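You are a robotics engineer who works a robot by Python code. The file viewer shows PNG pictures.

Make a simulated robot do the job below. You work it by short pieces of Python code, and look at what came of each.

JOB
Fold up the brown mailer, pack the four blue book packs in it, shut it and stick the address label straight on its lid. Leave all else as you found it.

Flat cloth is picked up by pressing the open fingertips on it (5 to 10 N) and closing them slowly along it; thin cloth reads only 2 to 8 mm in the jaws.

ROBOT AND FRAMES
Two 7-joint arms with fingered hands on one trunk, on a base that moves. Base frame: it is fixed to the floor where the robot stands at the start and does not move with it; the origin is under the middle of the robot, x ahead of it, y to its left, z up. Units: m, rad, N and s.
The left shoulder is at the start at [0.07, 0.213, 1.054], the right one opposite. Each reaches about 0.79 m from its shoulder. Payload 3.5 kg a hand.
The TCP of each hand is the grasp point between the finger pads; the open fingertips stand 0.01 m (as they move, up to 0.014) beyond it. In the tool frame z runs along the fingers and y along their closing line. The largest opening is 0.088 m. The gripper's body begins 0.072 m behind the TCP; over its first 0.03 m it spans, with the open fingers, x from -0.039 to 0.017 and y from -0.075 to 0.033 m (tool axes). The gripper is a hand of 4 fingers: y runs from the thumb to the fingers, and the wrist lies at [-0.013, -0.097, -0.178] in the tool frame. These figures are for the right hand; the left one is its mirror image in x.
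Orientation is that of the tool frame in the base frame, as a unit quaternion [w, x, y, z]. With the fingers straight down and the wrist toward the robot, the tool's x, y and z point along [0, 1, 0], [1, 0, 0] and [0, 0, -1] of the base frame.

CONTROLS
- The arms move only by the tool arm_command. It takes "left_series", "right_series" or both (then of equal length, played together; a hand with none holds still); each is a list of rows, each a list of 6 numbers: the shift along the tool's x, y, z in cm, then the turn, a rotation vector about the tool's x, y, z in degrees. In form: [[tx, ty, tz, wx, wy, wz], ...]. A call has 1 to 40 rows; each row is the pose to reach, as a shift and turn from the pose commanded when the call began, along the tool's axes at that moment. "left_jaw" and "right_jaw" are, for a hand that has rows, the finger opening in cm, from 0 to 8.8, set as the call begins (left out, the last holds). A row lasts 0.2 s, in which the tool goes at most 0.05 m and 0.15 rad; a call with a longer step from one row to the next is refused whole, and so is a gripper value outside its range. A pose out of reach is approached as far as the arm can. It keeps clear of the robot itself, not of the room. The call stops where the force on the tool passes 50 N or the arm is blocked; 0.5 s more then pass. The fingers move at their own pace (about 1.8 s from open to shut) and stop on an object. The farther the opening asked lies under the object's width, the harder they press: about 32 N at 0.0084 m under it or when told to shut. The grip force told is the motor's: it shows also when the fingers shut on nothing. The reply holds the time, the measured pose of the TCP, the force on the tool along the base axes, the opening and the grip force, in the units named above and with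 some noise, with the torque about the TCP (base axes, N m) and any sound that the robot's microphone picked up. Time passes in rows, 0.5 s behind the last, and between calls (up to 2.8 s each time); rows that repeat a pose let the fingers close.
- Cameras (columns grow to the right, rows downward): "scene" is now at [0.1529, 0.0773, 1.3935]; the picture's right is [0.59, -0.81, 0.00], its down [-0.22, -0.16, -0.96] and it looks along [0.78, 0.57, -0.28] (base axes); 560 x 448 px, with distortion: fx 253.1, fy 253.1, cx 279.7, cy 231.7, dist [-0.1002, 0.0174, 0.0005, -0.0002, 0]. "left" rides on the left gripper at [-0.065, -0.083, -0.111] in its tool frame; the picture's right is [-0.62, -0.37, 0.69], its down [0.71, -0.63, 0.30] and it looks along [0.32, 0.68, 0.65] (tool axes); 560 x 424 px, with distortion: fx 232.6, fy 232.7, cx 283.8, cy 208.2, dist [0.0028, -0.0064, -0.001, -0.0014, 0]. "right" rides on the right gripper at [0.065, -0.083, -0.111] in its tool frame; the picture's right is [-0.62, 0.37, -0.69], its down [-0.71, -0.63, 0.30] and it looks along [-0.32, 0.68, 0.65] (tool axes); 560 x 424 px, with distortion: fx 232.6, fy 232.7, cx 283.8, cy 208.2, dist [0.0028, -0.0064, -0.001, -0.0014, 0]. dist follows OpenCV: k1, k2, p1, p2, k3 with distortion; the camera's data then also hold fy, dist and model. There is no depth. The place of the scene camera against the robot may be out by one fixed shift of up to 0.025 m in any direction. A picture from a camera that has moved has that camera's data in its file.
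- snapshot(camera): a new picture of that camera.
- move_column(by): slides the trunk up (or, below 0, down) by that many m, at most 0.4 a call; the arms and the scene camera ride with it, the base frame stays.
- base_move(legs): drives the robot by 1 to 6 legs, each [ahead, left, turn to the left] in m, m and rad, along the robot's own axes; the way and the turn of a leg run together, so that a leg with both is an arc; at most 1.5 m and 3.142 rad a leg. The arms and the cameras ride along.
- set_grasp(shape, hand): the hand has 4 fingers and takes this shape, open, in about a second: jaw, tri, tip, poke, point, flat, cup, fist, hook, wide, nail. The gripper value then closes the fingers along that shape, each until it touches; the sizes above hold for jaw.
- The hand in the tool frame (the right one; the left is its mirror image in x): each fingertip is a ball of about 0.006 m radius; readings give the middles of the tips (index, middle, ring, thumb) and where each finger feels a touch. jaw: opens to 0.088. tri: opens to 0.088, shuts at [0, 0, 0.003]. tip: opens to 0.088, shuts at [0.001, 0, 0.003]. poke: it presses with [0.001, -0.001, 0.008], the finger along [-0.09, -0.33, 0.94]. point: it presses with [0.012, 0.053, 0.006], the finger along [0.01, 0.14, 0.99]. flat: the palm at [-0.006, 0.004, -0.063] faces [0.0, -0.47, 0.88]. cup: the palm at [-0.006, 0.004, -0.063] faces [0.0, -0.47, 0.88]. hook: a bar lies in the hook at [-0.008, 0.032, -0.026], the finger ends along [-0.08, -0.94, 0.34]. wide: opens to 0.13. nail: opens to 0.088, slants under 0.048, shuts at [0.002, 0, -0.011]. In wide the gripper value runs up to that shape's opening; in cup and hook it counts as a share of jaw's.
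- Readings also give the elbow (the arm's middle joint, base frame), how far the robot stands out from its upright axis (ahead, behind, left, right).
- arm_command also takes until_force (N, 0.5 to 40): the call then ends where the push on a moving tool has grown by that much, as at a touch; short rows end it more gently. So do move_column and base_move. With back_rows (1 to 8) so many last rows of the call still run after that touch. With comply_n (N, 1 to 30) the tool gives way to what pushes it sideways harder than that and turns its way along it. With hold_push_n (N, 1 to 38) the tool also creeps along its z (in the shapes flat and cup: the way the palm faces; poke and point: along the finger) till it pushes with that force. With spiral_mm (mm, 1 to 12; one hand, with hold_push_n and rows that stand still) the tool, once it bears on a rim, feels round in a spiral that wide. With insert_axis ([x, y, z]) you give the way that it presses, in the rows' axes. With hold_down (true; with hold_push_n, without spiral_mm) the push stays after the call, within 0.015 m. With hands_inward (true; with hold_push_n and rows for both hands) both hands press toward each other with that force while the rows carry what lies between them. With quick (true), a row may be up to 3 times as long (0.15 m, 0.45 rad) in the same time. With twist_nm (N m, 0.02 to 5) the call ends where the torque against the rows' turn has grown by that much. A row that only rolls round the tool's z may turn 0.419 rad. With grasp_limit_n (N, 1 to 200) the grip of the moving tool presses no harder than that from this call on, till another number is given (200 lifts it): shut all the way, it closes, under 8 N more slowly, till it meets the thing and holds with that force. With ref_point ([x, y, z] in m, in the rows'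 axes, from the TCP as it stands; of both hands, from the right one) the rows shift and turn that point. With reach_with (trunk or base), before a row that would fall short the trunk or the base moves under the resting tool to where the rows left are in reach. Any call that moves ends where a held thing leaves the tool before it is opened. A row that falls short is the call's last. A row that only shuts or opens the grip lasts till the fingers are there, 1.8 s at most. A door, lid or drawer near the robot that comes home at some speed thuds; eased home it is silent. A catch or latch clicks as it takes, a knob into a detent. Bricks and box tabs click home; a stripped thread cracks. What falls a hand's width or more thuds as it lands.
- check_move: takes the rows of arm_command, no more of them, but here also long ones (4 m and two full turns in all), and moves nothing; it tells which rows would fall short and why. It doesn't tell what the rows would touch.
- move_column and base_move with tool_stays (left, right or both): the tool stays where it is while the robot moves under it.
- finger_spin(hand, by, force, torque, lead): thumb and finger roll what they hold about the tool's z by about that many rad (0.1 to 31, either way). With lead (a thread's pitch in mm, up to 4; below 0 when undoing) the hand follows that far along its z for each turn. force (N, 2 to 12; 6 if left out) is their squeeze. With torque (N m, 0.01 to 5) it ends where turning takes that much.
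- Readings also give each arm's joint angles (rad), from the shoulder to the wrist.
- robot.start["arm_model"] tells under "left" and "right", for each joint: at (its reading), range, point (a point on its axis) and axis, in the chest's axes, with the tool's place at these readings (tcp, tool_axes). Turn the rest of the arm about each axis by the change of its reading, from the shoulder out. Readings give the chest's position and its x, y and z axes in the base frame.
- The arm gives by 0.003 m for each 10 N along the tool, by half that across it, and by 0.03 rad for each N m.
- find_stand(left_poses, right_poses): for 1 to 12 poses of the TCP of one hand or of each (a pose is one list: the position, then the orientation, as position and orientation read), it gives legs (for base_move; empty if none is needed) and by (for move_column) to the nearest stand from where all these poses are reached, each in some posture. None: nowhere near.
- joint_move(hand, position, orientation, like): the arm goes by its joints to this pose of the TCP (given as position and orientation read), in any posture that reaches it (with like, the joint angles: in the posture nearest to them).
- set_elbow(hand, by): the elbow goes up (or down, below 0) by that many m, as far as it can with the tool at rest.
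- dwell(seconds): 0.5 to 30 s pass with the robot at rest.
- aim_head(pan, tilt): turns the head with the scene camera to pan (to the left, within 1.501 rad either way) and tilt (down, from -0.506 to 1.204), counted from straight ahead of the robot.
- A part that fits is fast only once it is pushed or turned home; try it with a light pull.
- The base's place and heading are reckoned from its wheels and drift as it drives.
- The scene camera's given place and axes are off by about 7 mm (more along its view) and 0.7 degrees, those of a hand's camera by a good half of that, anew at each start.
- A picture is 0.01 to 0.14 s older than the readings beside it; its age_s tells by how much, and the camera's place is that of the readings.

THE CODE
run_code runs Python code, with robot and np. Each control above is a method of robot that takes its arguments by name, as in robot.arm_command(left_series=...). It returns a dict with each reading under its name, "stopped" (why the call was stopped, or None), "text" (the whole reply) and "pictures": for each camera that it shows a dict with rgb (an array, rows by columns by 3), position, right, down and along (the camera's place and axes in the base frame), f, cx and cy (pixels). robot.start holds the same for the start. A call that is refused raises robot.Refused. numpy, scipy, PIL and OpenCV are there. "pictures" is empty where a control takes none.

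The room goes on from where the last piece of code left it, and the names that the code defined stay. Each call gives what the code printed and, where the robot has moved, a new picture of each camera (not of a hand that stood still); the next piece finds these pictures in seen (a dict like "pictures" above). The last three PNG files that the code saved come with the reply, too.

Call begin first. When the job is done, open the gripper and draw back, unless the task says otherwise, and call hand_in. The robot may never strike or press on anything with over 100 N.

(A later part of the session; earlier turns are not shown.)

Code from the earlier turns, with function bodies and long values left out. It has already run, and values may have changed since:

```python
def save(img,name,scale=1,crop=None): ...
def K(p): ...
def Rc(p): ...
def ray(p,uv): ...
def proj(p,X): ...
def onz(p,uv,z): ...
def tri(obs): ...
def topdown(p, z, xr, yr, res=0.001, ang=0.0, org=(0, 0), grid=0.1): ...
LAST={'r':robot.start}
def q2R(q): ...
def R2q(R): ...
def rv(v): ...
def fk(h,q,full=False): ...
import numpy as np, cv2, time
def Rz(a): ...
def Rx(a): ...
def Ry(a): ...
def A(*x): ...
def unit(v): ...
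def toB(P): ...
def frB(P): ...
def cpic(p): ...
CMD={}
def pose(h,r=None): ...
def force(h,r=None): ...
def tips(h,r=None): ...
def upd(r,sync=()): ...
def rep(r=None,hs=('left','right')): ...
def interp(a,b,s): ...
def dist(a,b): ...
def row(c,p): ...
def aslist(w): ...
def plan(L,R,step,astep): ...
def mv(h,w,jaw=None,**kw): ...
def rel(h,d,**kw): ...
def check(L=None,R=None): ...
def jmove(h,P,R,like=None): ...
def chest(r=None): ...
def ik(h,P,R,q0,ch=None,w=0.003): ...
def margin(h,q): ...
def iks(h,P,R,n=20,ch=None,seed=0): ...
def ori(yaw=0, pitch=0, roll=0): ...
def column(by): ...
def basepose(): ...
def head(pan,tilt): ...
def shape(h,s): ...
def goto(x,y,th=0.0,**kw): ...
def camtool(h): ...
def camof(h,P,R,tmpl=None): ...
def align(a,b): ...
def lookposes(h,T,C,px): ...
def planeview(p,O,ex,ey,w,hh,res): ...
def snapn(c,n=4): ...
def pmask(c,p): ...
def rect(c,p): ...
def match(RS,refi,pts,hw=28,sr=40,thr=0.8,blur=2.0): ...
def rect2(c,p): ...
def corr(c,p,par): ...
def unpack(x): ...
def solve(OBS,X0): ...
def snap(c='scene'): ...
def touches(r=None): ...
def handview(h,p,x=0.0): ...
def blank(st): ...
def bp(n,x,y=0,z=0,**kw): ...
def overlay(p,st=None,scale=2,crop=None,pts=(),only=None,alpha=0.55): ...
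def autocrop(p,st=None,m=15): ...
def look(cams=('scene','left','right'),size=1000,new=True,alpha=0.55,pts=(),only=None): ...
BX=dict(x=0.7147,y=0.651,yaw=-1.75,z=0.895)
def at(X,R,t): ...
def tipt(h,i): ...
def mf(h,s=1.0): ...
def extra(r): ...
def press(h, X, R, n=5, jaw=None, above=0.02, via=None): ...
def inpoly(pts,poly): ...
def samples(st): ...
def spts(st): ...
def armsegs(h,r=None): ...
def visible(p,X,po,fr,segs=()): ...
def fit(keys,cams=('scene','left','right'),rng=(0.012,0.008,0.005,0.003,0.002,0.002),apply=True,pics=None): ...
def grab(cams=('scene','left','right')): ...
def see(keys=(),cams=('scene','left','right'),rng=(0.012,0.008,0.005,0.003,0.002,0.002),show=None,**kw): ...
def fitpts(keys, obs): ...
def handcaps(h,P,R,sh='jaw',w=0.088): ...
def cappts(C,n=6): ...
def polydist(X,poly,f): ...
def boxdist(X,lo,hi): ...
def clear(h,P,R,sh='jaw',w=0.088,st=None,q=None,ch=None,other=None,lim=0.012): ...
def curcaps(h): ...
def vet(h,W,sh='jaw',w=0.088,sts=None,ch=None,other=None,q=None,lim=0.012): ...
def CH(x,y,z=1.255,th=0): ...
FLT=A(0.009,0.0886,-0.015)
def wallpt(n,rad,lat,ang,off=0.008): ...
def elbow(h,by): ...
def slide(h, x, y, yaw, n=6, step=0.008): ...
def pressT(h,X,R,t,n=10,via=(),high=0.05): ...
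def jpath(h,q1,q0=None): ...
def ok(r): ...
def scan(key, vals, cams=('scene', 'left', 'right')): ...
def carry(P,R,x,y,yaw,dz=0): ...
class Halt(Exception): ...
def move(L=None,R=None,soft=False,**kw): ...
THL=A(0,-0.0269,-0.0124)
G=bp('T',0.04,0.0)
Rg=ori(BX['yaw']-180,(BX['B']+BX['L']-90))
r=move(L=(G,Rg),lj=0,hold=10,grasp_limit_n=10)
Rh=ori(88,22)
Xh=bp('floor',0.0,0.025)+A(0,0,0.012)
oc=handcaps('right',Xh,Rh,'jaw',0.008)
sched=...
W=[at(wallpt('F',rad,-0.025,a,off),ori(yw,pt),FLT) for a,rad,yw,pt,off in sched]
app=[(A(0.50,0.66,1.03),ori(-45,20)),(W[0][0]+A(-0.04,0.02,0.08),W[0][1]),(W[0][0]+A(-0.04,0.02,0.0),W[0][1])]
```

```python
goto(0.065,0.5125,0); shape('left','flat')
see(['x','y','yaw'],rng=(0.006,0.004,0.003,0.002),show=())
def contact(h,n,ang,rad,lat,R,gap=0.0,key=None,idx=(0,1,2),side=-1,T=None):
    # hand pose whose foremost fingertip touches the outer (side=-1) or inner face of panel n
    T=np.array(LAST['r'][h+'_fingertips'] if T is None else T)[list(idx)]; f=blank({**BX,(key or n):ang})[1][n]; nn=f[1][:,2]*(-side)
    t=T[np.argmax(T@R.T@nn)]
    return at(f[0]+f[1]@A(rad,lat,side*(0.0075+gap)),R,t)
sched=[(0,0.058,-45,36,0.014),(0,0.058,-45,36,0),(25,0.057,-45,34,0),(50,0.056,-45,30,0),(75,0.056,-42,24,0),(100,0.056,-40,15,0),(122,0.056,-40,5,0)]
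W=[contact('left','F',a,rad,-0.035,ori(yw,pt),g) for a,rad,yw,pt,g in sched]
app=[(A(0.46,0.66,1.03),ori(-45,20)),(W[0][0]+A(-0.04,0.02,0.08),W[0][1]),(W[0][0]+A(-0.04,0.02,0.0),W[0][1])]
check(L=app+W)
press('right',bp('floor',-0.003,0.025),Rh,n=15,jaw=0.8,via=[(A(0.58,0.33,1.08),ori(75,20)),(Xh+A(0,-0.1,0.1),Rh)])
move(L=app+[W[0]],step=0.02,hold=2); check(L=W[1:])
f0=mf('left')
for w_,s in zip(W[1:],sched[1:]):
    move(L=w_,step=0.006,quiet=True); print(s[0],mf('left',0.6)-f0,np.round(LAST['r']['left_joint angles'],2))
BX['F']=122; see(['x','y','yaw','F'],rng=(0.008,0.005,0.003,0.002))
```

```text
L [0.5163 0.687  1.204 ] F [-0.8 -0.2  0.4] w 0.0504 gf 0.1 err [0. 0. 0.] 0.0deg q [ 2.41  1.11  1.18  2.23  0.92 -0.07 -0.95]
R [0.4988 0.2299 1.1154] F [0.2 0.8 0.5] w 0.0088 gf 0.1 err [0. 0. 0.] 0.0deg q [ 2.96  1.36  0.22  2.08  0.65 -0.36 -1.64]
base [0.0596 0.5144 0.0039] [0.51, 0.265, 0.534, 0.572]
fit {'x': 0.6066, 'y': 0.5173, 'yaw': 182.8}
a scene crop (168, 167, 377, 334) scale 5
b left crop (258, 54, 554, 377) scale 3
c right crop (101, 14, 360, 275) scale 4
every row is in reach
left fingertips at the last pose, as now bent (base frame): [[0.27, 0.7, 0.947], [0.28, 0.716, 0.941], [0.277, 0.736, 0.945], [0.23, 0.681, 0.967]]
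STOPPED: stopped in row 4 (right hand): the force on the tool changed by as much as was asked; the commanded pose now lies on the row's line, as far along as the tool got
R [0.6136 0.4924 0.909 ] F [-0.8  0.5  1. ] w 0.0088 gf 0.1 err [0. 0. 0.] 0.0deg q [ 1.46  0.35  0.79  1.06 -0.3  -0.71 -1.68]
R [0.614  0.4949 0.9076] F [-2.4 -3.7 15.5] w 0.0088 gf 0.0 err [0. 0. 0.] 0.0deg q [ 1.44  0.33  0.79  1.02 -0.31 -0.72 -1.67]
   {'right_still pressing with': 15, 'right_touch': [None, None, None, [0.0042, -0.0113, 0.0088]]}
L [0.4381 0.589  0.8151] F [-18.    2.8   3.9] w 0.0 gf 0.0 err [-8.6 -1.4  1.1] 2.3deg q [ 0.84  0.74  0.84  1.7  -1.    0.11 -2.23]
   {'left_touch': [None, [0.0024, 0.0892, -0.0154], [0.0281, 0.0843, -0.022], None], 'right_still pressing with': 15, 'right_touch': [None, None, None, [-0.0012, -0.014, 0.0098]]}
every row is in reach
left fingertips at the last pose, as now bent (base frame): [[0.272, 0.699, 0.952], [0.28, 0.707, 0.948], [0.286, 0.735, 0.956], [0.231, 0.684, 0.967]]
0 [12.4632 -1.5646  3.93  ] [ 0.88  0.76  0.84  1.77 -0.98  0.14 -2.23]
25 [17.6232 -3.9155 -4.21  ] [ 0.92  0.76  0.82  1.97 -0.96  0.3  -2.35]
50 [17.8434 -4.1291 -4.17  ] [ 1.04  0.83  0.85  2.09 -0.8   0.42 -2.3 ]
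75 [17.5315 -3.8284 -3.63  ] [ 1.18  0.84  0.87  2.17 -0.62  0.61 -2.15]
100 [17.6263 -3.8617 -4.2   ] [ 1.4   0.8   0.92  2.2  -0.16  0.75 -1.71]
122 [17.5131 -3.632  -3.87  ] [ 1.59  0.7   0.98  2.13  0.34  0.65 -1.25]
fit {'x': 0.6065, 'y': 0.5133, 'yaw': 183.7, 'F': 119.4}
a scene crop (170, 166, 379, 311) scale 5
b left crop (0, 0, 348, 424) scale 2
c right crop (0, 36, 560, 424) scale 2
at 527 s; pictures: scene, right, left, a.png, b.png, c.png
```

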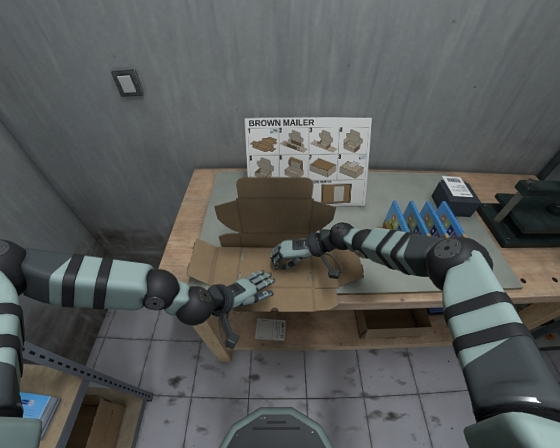

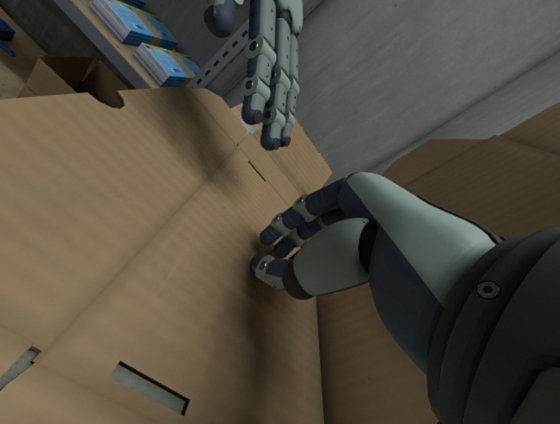

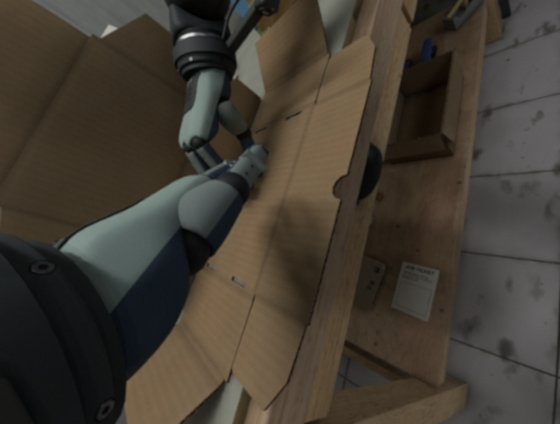

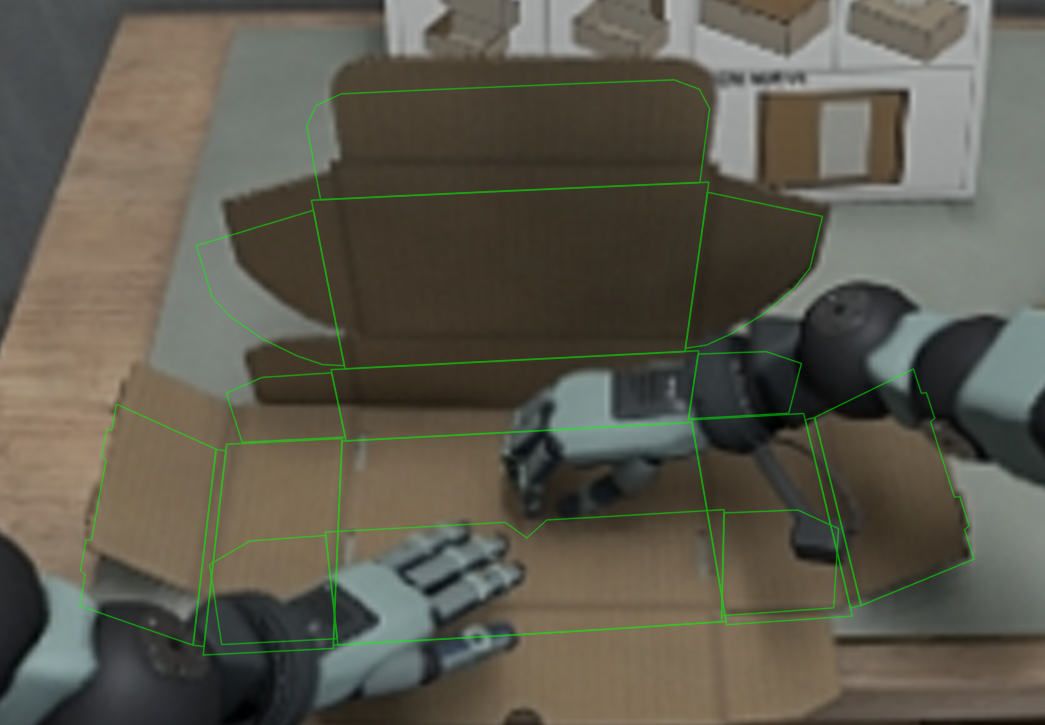

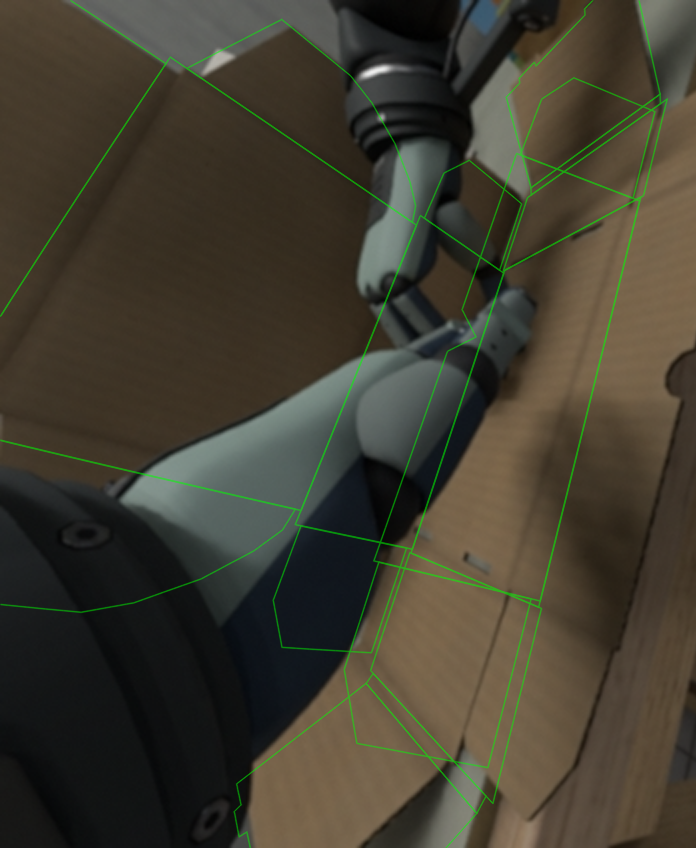

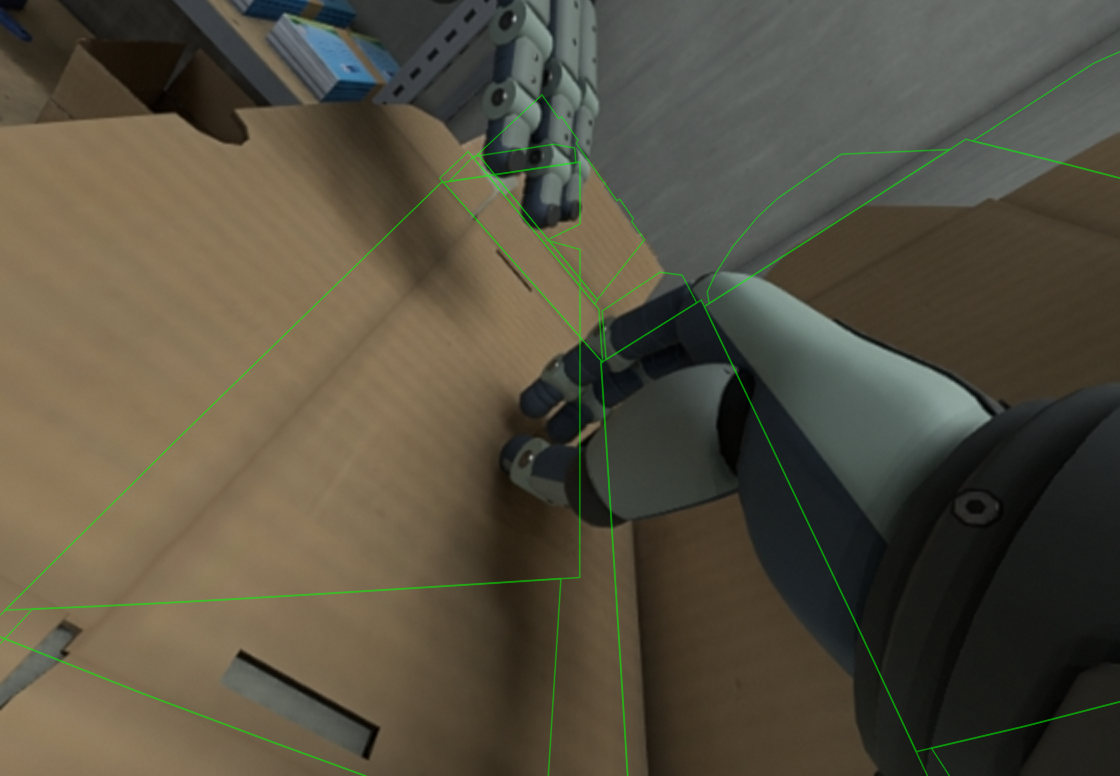

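```python
print(np.array(LAST['r']['left_fingertips']))
move(L=(CMD['left'][0]+A(-0.03,0.06,0.08),CMD['left'][1]),R=(CMD['right'][0]+A(-0.01,-0.02,0.08),CMD['right'][1]),hold=2)
BX.update(x=0.632,y=0.507,yaw=179,F=0)
see(['x','y','yaw','F','B'],rng=(0.015,0.012,0.008,0.005,0.003,0.002))
```

```text
[[-0.0098  0.081  -0.0208]
 [ 0.0093  0.0889 -0.0154]
 [ 0.0269  0.0814 -0.0203]
 [-0.0342  0.0475 -0.0385]]
L [0.4586 0.6337 1.0029] F [-0.4 -0.8  0.2] w 0.0 gf 0.0 err [ 2.9 -3.1 -2.1] 0.3deg q [ 1.88  1.    0.99  2.42  0.58  0.52 -1.13]
R [0.6025 0.4763 0.9789] F [ 0.5  0.2 -0.3] w 0.0073 gf 0.0 err [-1.5  1.4 -8.7] 0.4deg q [ 1.7   0.46  0.73  1.32 -0.28 -0.66 -1.63]
fit {'x': 0.6223, 'y': 0.5123, 'yaw': 179.4, 'F': 1.5, 'B': 89.2}
a scene crop (171, 160, 378, 325) scale 5
b left crop (36, 3, 408, 372) scale 2
c right crop (0, 117, 560, 424) scale 2
at 529 s; pictures: scene, right, left, a.png, b.png, c.png
```

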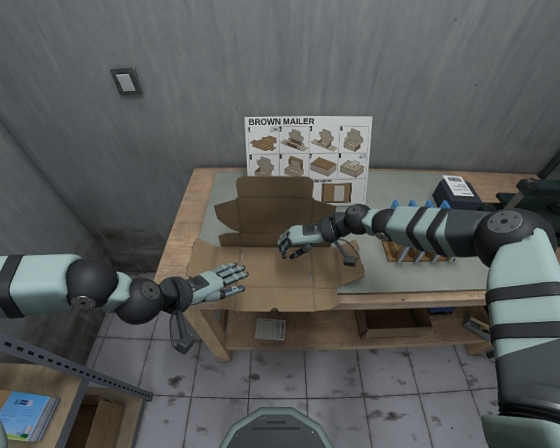

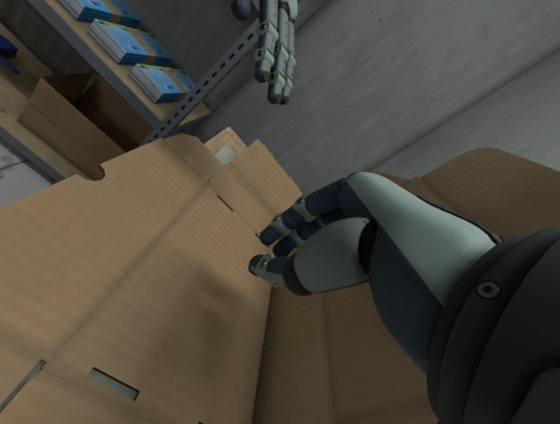

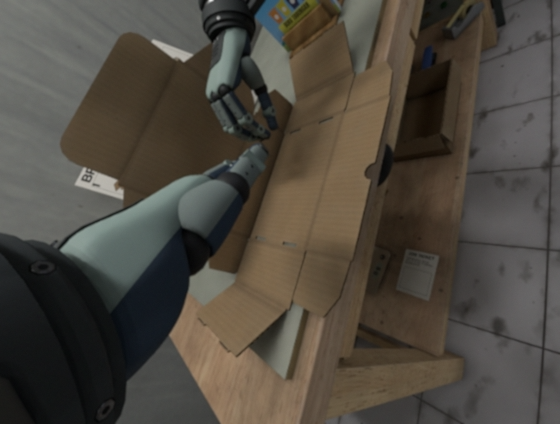

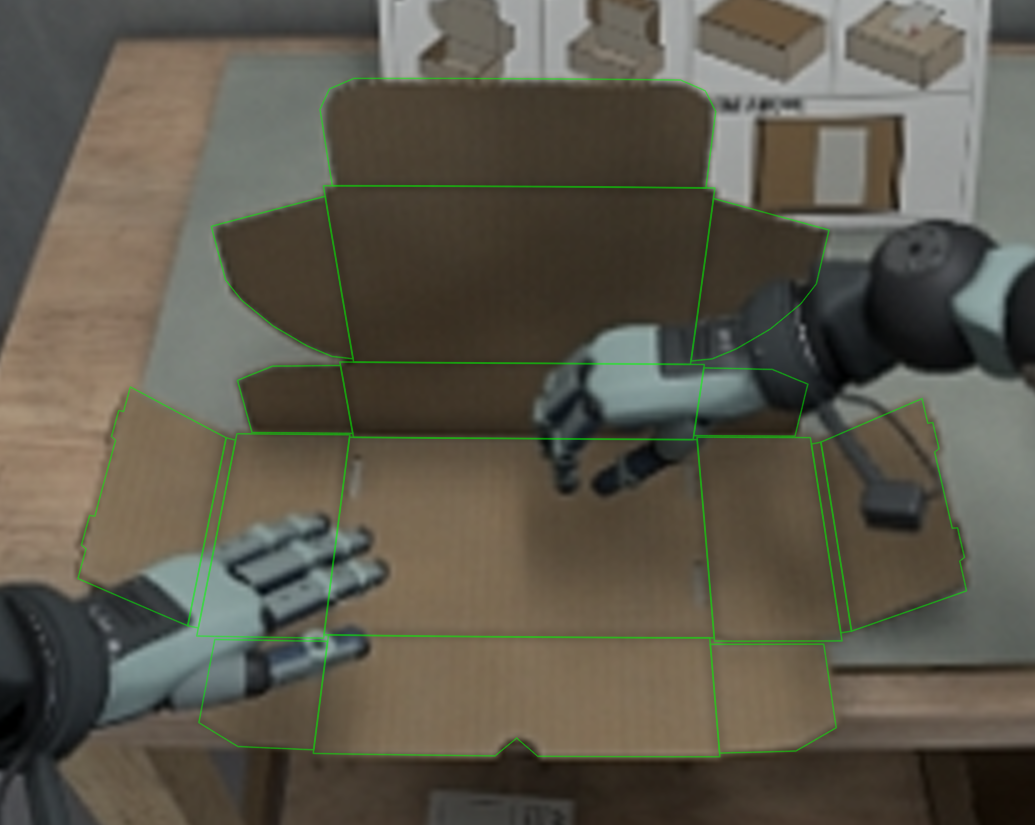

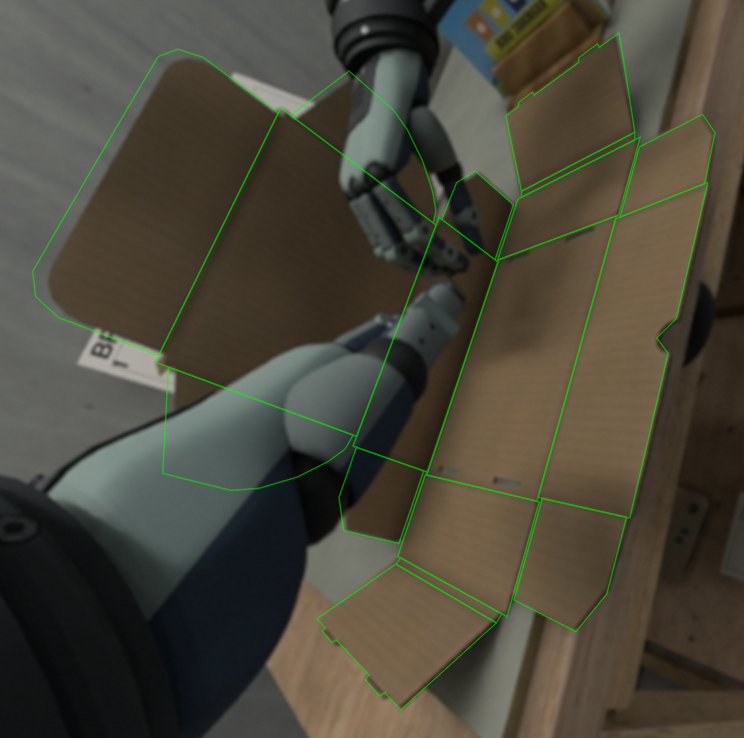

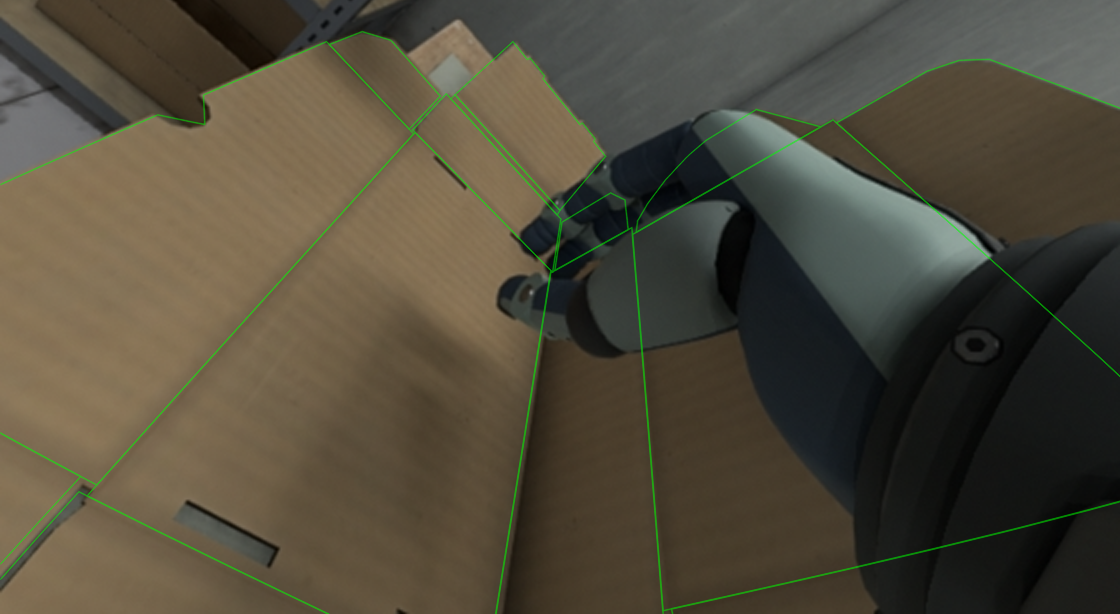

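```python
BX['F']=0
FLTS={'left':np.array([[-0.009,0.079,-0.018],[0.009,0.0886,-0.015],[0.027,0.082,-0.020]]),'right':np.array([[0.009,0.079,-0.018],[-0.009,0.0886,-0.015],[-0.027,0.082,-0.020]])}
def guard(h,w,n=3,step=0.005,**kw):
    r=mv(h,w,step=step,until_force=n,**kw)
    if r['stopped']: raise Halt('guard: touched')
    return r
move(R=(A(0.60,0.42,1.02),Rh))
pressT('left',bp('floor',0.03,0.0),ori(-45,10),FLT,n=4)
slide('left',0.603,BX['y'],BX['yaw'],n=4,step=0.004)
rel('left',A(-0.01,0.01,0.05))
see(['x','y','yaw'],show=('scene',))
W=[contact('left','F',a,rad,-0.035,ori(yw,pt),g,T=FLTS['left']) for a,rad,yw,pt,g in sched]
app=[(W[0][0]+A(-0.045,0.02,0.13),W[0][1]),(W[0][0]+A(-0.045,0.02,0.0),W[0][1])]
vet('left',app+[(W[0][0]+A(-0.045,0.02,0.02),W[0][1]),W[0]],'flat',lim=0.025)
move(L=app[0]); guard('left',app[1:]+[W[0]],hold=1); print(tips('left'))
press('right',bp('floor',-0.003,0.025),Rh,n=15,jaw=0.8)
look(('left',))
```

```text
R [0.5988 0.4217 1.0122] F [ 0.1 -0.4  0.2] w 0.0073 gf 0.1 err [-1.2  1.7 -7.8] 0.3deg q [ 1.82  0.59  0.66  1.4  -0.28 -0.75 -1.64]
STOPPED: stopped in row 11 (left hand): the force on the tool changed by as much as was asked; the commanded pose now lies on the row's line, as far along as the tool got
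L [0.5306 0.5636 0.8669] F [ 0.5 -0.6  2.6] w 0.0 gf 0.1 err [0. 0. 0.] 0.0deg q [ 1.43  0.64  0.94  1.87  0.02  0.48 -1.55]
   {'left_touch': [None, [0.0089, 0.0884, -0.0117], None, None]}
L [0.5294 0.5636 0.8647] F [ 0.7 -0.8  4.9] w 0.0806 gf 0.1 err [0. 0. 0.] 0.0deg q [ 1.42  0.64  0.93  1.86  0.    0.48 -1.56]
   {'left_still pressing with': 4, 'left_touch': [[-0.0102, 0.0799, -0.0158], [0.0096, 0.0907, -0.014], [0.0268, 0.081, -0.0155], None]}
L [0.512  0.565  0.8664] F [ 2.1 -0.4  4.4] w 0.0806 gf 0.0 err [0. 0. 0.] 0.0deg q [ 1.42  0.66  0.91  1.93 -0.02  0.53 -1.58]
   {'left_touch': [None, [0.0095, 0.0881, -0.0127], None, None]}
L [0.5015 0.5725 0.9148] F [-0.4 -0.3 -0.4] w 0.0806 gf 0.0 err [-0.5 -2.5 -1.6] 0.8deg q [ 1.57  0.74  0.92  2.09  0.12  0.56 -1.48]
fit {'x': 0.6124, 'y': 0.5126, 'yaw': 179.8}
a scene crop (169, 162, 379, 329) scale 5
0 [0.383 0.588 0.939] ok [ 0.9  1.1  0.9  2.4 -0.9  0.3 -2.6] m0.13 {}
1 [0.383 0.588 0.809] ok [ 0.7  0.8  0.9  1.8 -1.   0.1 -2.4] m0.44 {}
2 [0.383 0.588 0.829] ok [ 0.7  0.8  0.9  1.9 -1.   0.1 -2.5] m0.45 {}
3 [0.428 0.568 0.809] ok [ 0.7  0.7  1.   1.8 -0.9  0.2 -2.3] m0.54 {'rngT|F': 12, 'midT|F': 14, 'rngT|bench': 20, 'idxT|F': 23}
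L [0.3803 0.5889 0.9381] F [-0.6  0.4 -0.8] w 0.0806 gf 0.1 err [-3.   1.3 -1. ] 0.9deg q [ 0.98  1.03  0.76  2.39 -0.95  0.28 -2.61]
L [0.4248 0.5687 0.8073] F [0.1 0.  0.6] w 0.0806 gf 0.1 err [-3.5  1.2 -1.8] 0.9deg q [ 0.79  0.72  0.88  1.77 -0.96  0.18 -2.3 ]
[[0.4547 0.5246 0.8708]
 [0.4754 0.5303 0.8717]
 [0.4833 0.5474 0.8673]
 [0.4119 0.5331 0.8663]]
STOPPED: stopped in row 2 (right hand): the force on the tool changed by as much as was asked; the commanded pose now lies on the row's line, as far along as the tool got
R [0.614  0.4887 0.9108] F [-0.2 -0.7  5.3] w 0.0088 gf 0.1 err [0. 0. 0.] 0.0deg q [ 1.48  0.34  0.74  1.05 -0.36 -0.71 -1.63]
   {'right_touch': [None, None, None, [0.0033, -0.013, 0.0103]]}
R [0.6127 0.4893 0.9094] F [-2.5 -5.4 14.6] w 0.0066 gf 0.0 err [0. 0. 0.] 0.0deg q [ 1.48  0.34  0.74  1.04 -0.36 -0.71 -1.63]
   {'right_still pressing with': 15, 'right_touch': [None, None, None, [0.0023, -0.0132, 0.0108]]}
a left crop (0, 48, 319, 372) scale 3
at 556 s; pictures: scene, right, left, a.png
```

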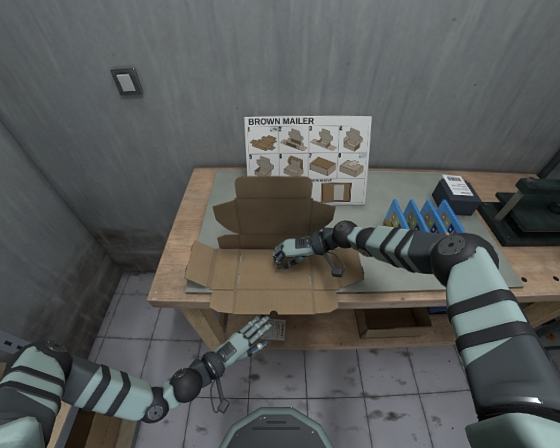

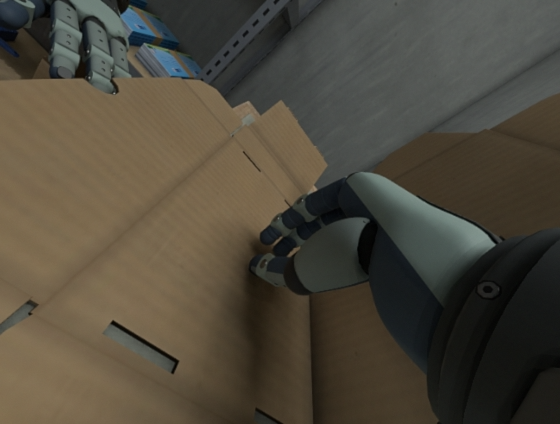

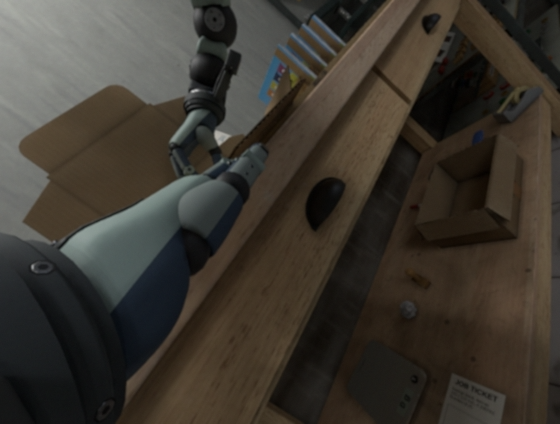

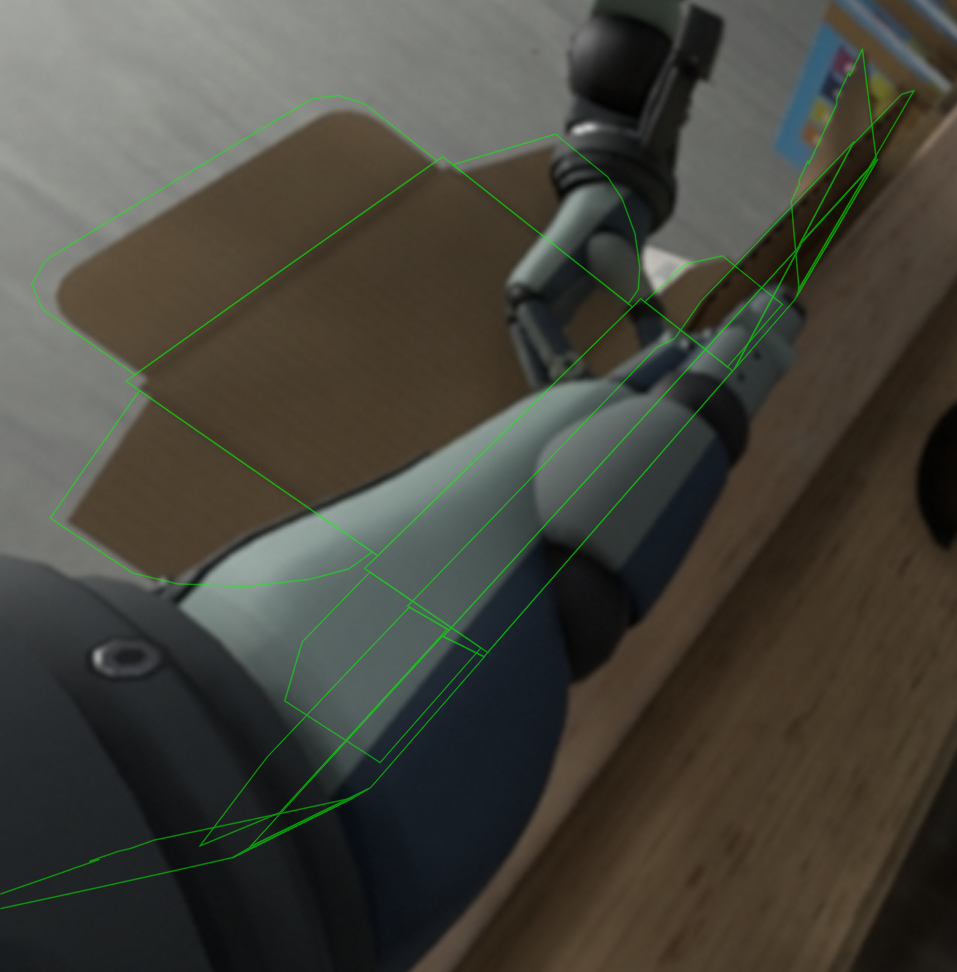

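```python
sched=[(0,0.052,-45,36,0.008),(0,0.052,-45,36,0),(25,0.053,-45,34,0),(50,0.055,-45,30,0),(75,0.056,-42,24,0),(100,0.056,-40,15,0),(121,0.056,-40,5,0)]
W=[contact('left','F',a,rad,-0.035,ori(yw,pt),g,T=FLTS['left']) for a,rad,yw,pt,g in sched]
f0=mf('left')
for w_,s in zip(W,sched):
    move(L=w_,step=0.006,quiet=True); f=mf('left',0.6)-f0; print(s[0],f,LAST['r'].get('left_touch'))
    assert np.linalg.norm(f)<9
BX['F']=120; see(['x','y','yaw','F'],rng=(0.008,0.005,0.003,0.002))
```

```text
0 [-0.1274  0.0817  0.01  ] None
0 [-0.2487 -0.2479 -0.31  ] None
25 [-0.3749  1.0149 -4.75  ] [None, None, [0.0291, 0.0782, -0.0368], None]
50 [-1.8961  1.0207 -4.94  ] [None, None, [0.0308, 0.0889, -0.0187], None]
75 [-3.4697  0.2781 -1.45  ] [None, None, [0.0306, 0.0923, -0.0256], None]
100 [-3.4454 -0.4952  2.32  ] [None, None, [0.0312, 0.0882, -0.0191], None]
121 [-3.3165 -0.2906  1.79  ] [None, None, [0.0322, 0.0869, -0.0192], None]
fit {'x': 0.615, 'y': 0.5175, 'yaw': 177.8, 'F': 117.2}
a scene crop (168, 161, 376, 306) scale 5
b left crop (0, 0, 344, 424) scale 2
c right crop (16, 66, 560, 424) scale 2
at 571 s; pictures: scene, right, left, a.png, b.png, c.png
```

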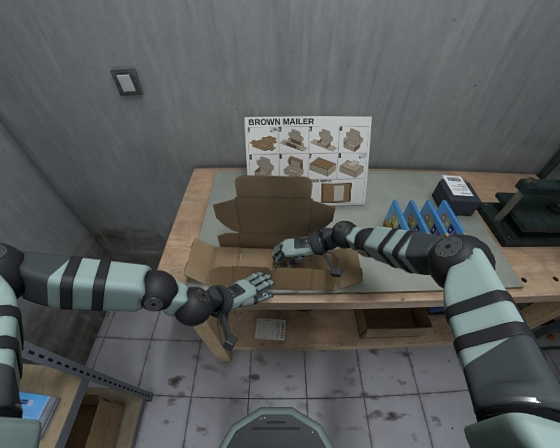

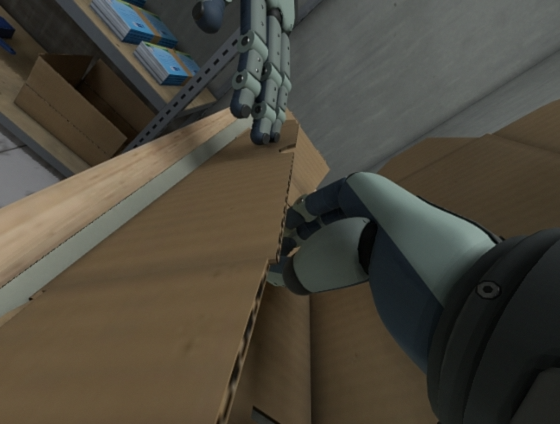

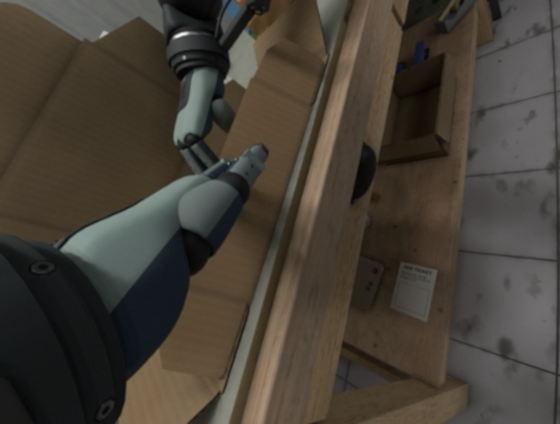

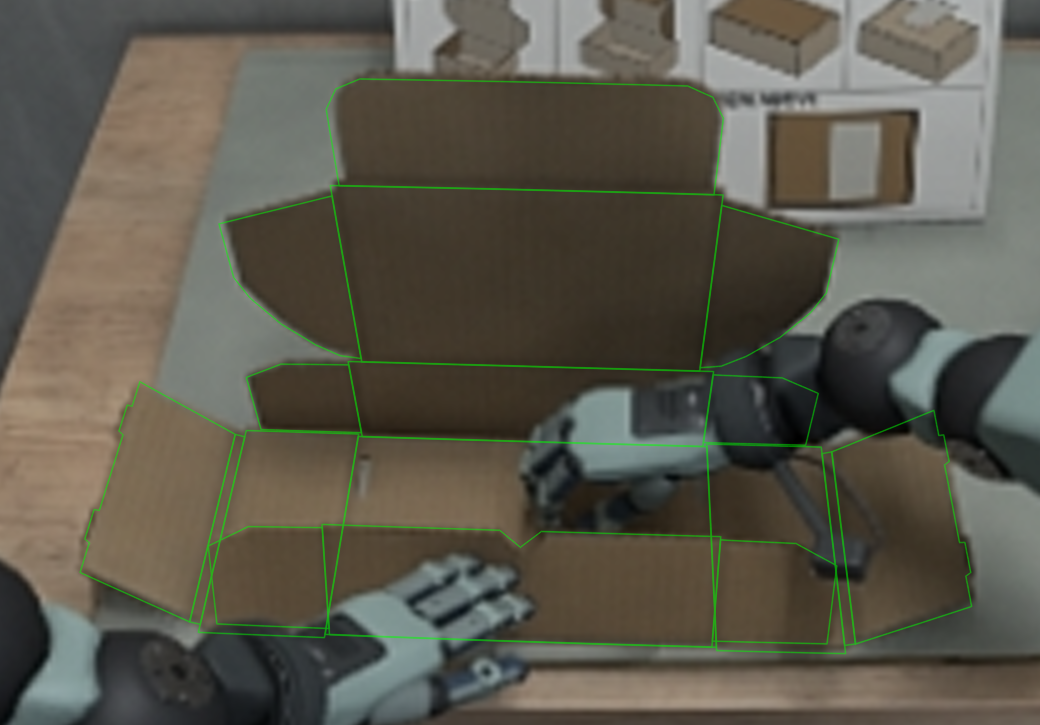

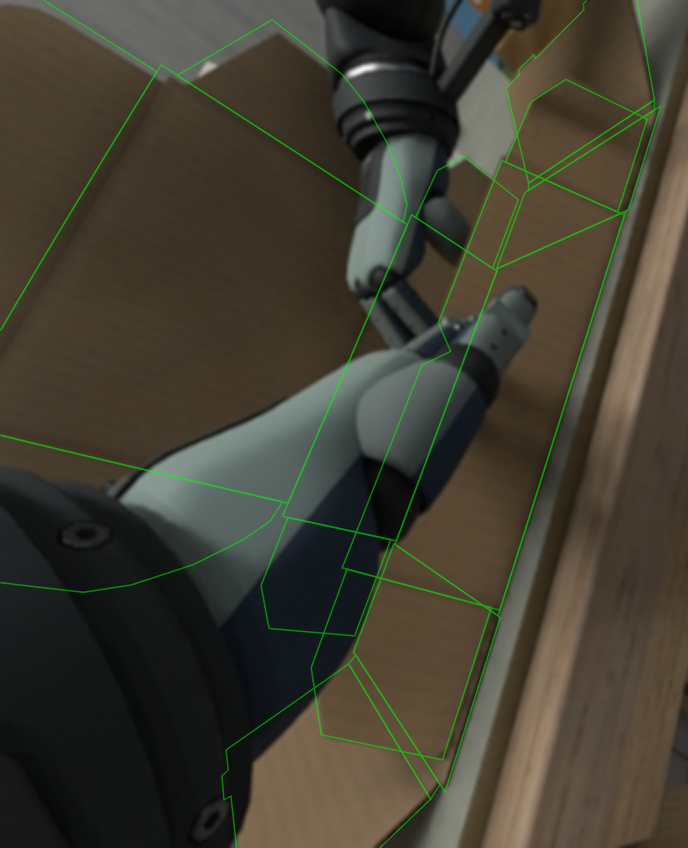

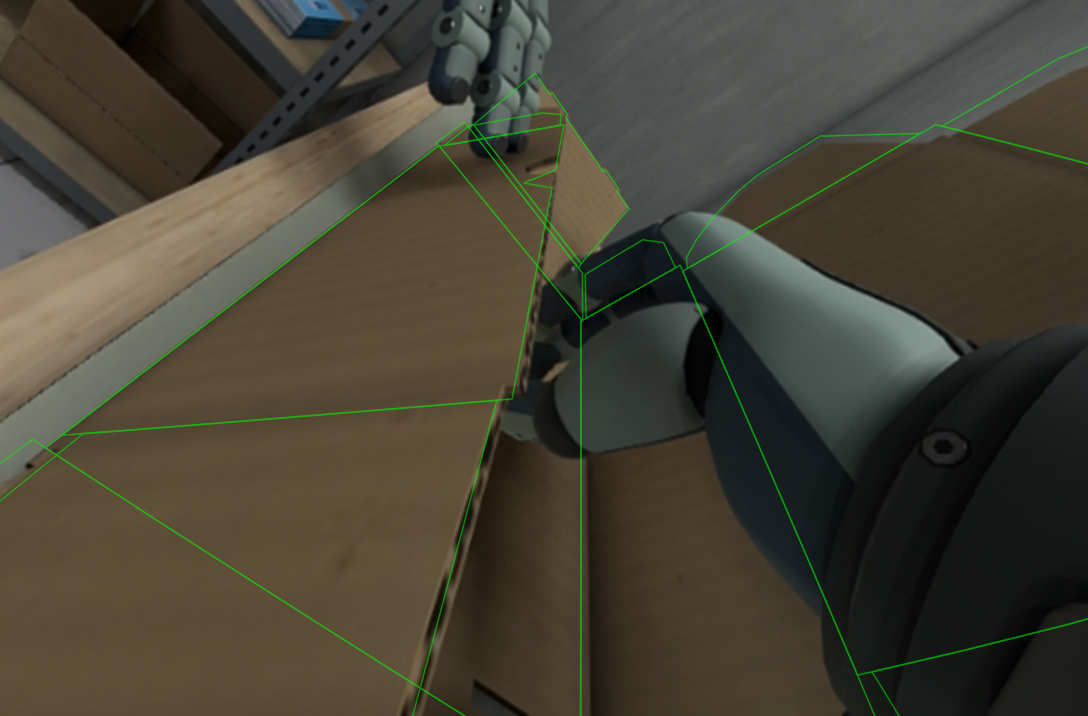

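```python
Wn=[contact('left','F',a,0.056,-0.035,ori(-40,pt),0,T=FLTS['left']) for a,pt in ((125,3),(100,15),(70,22))]
move(L=Wn[0],step=0.004,hold=8); print(mf('left',2)-f0)
BX['F']=123; grab(); fit(['F'],rng=(0.005,0.003,0.002))
move(L=Wn[1:]+[(Wn[2][0]+A(-0.02,0.02,0.05),Wn[2][1])],step=0.008,hold=3)
grab(); scan('F',np.arange(78,102,1.5)); BX['B']=86; fit(['x','y','yaw','F','B','L'],rng=(0.005,0.004,0.003,0.002)); look(new=False)
```

```text
L [0.4924 0.5815 0.9202] F [-3.4 -0.7  0.3] w 0.0806 gf 0.1 err [-2.1 -3.8 -0.7] 1.2deg q [ 1.6   0.71  1.01  2.11  0.41  0.58 -1.24]
   {'left_touch': [None, None, [0.0318, 0.0885, -0.0202], None], 'right_still pressing with': 15, 'right_touch': [None, None, None, [0.0032, -0.013, 0.0104]]}
[-2.835 -0.748  0.97 ]
fit {'F': 125.2}
L [0.43   0.6007 0.9433] F [-0.4 -0.1  0.7] w 0.0806 gf 0.0 err [-1.8  1.2 -2.5] 1.1deg q [ 1.34  1.05  0.86  2.43 -0.44  0.69 -2.1 ]
   {'right_still pressing with': 15, 'right_touch': [None, None, None, [0.0034, -0.0129, 0.0105]]}
scan F 90.0
fit {'x': 0.6154, 'y': 0.5166, 'yaw': 177.6, 'F': 91.3, 'B': 93.1, 'L': -9.4}
a scene crop (168, 153, 378, 304) scale 5
b left crop (53, 45, 364, 404) scale 3
c right crop (0, 83, 560, 424) scale 2
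at 579 s; pictures: scene, left, a.png, b.png, c.png
```

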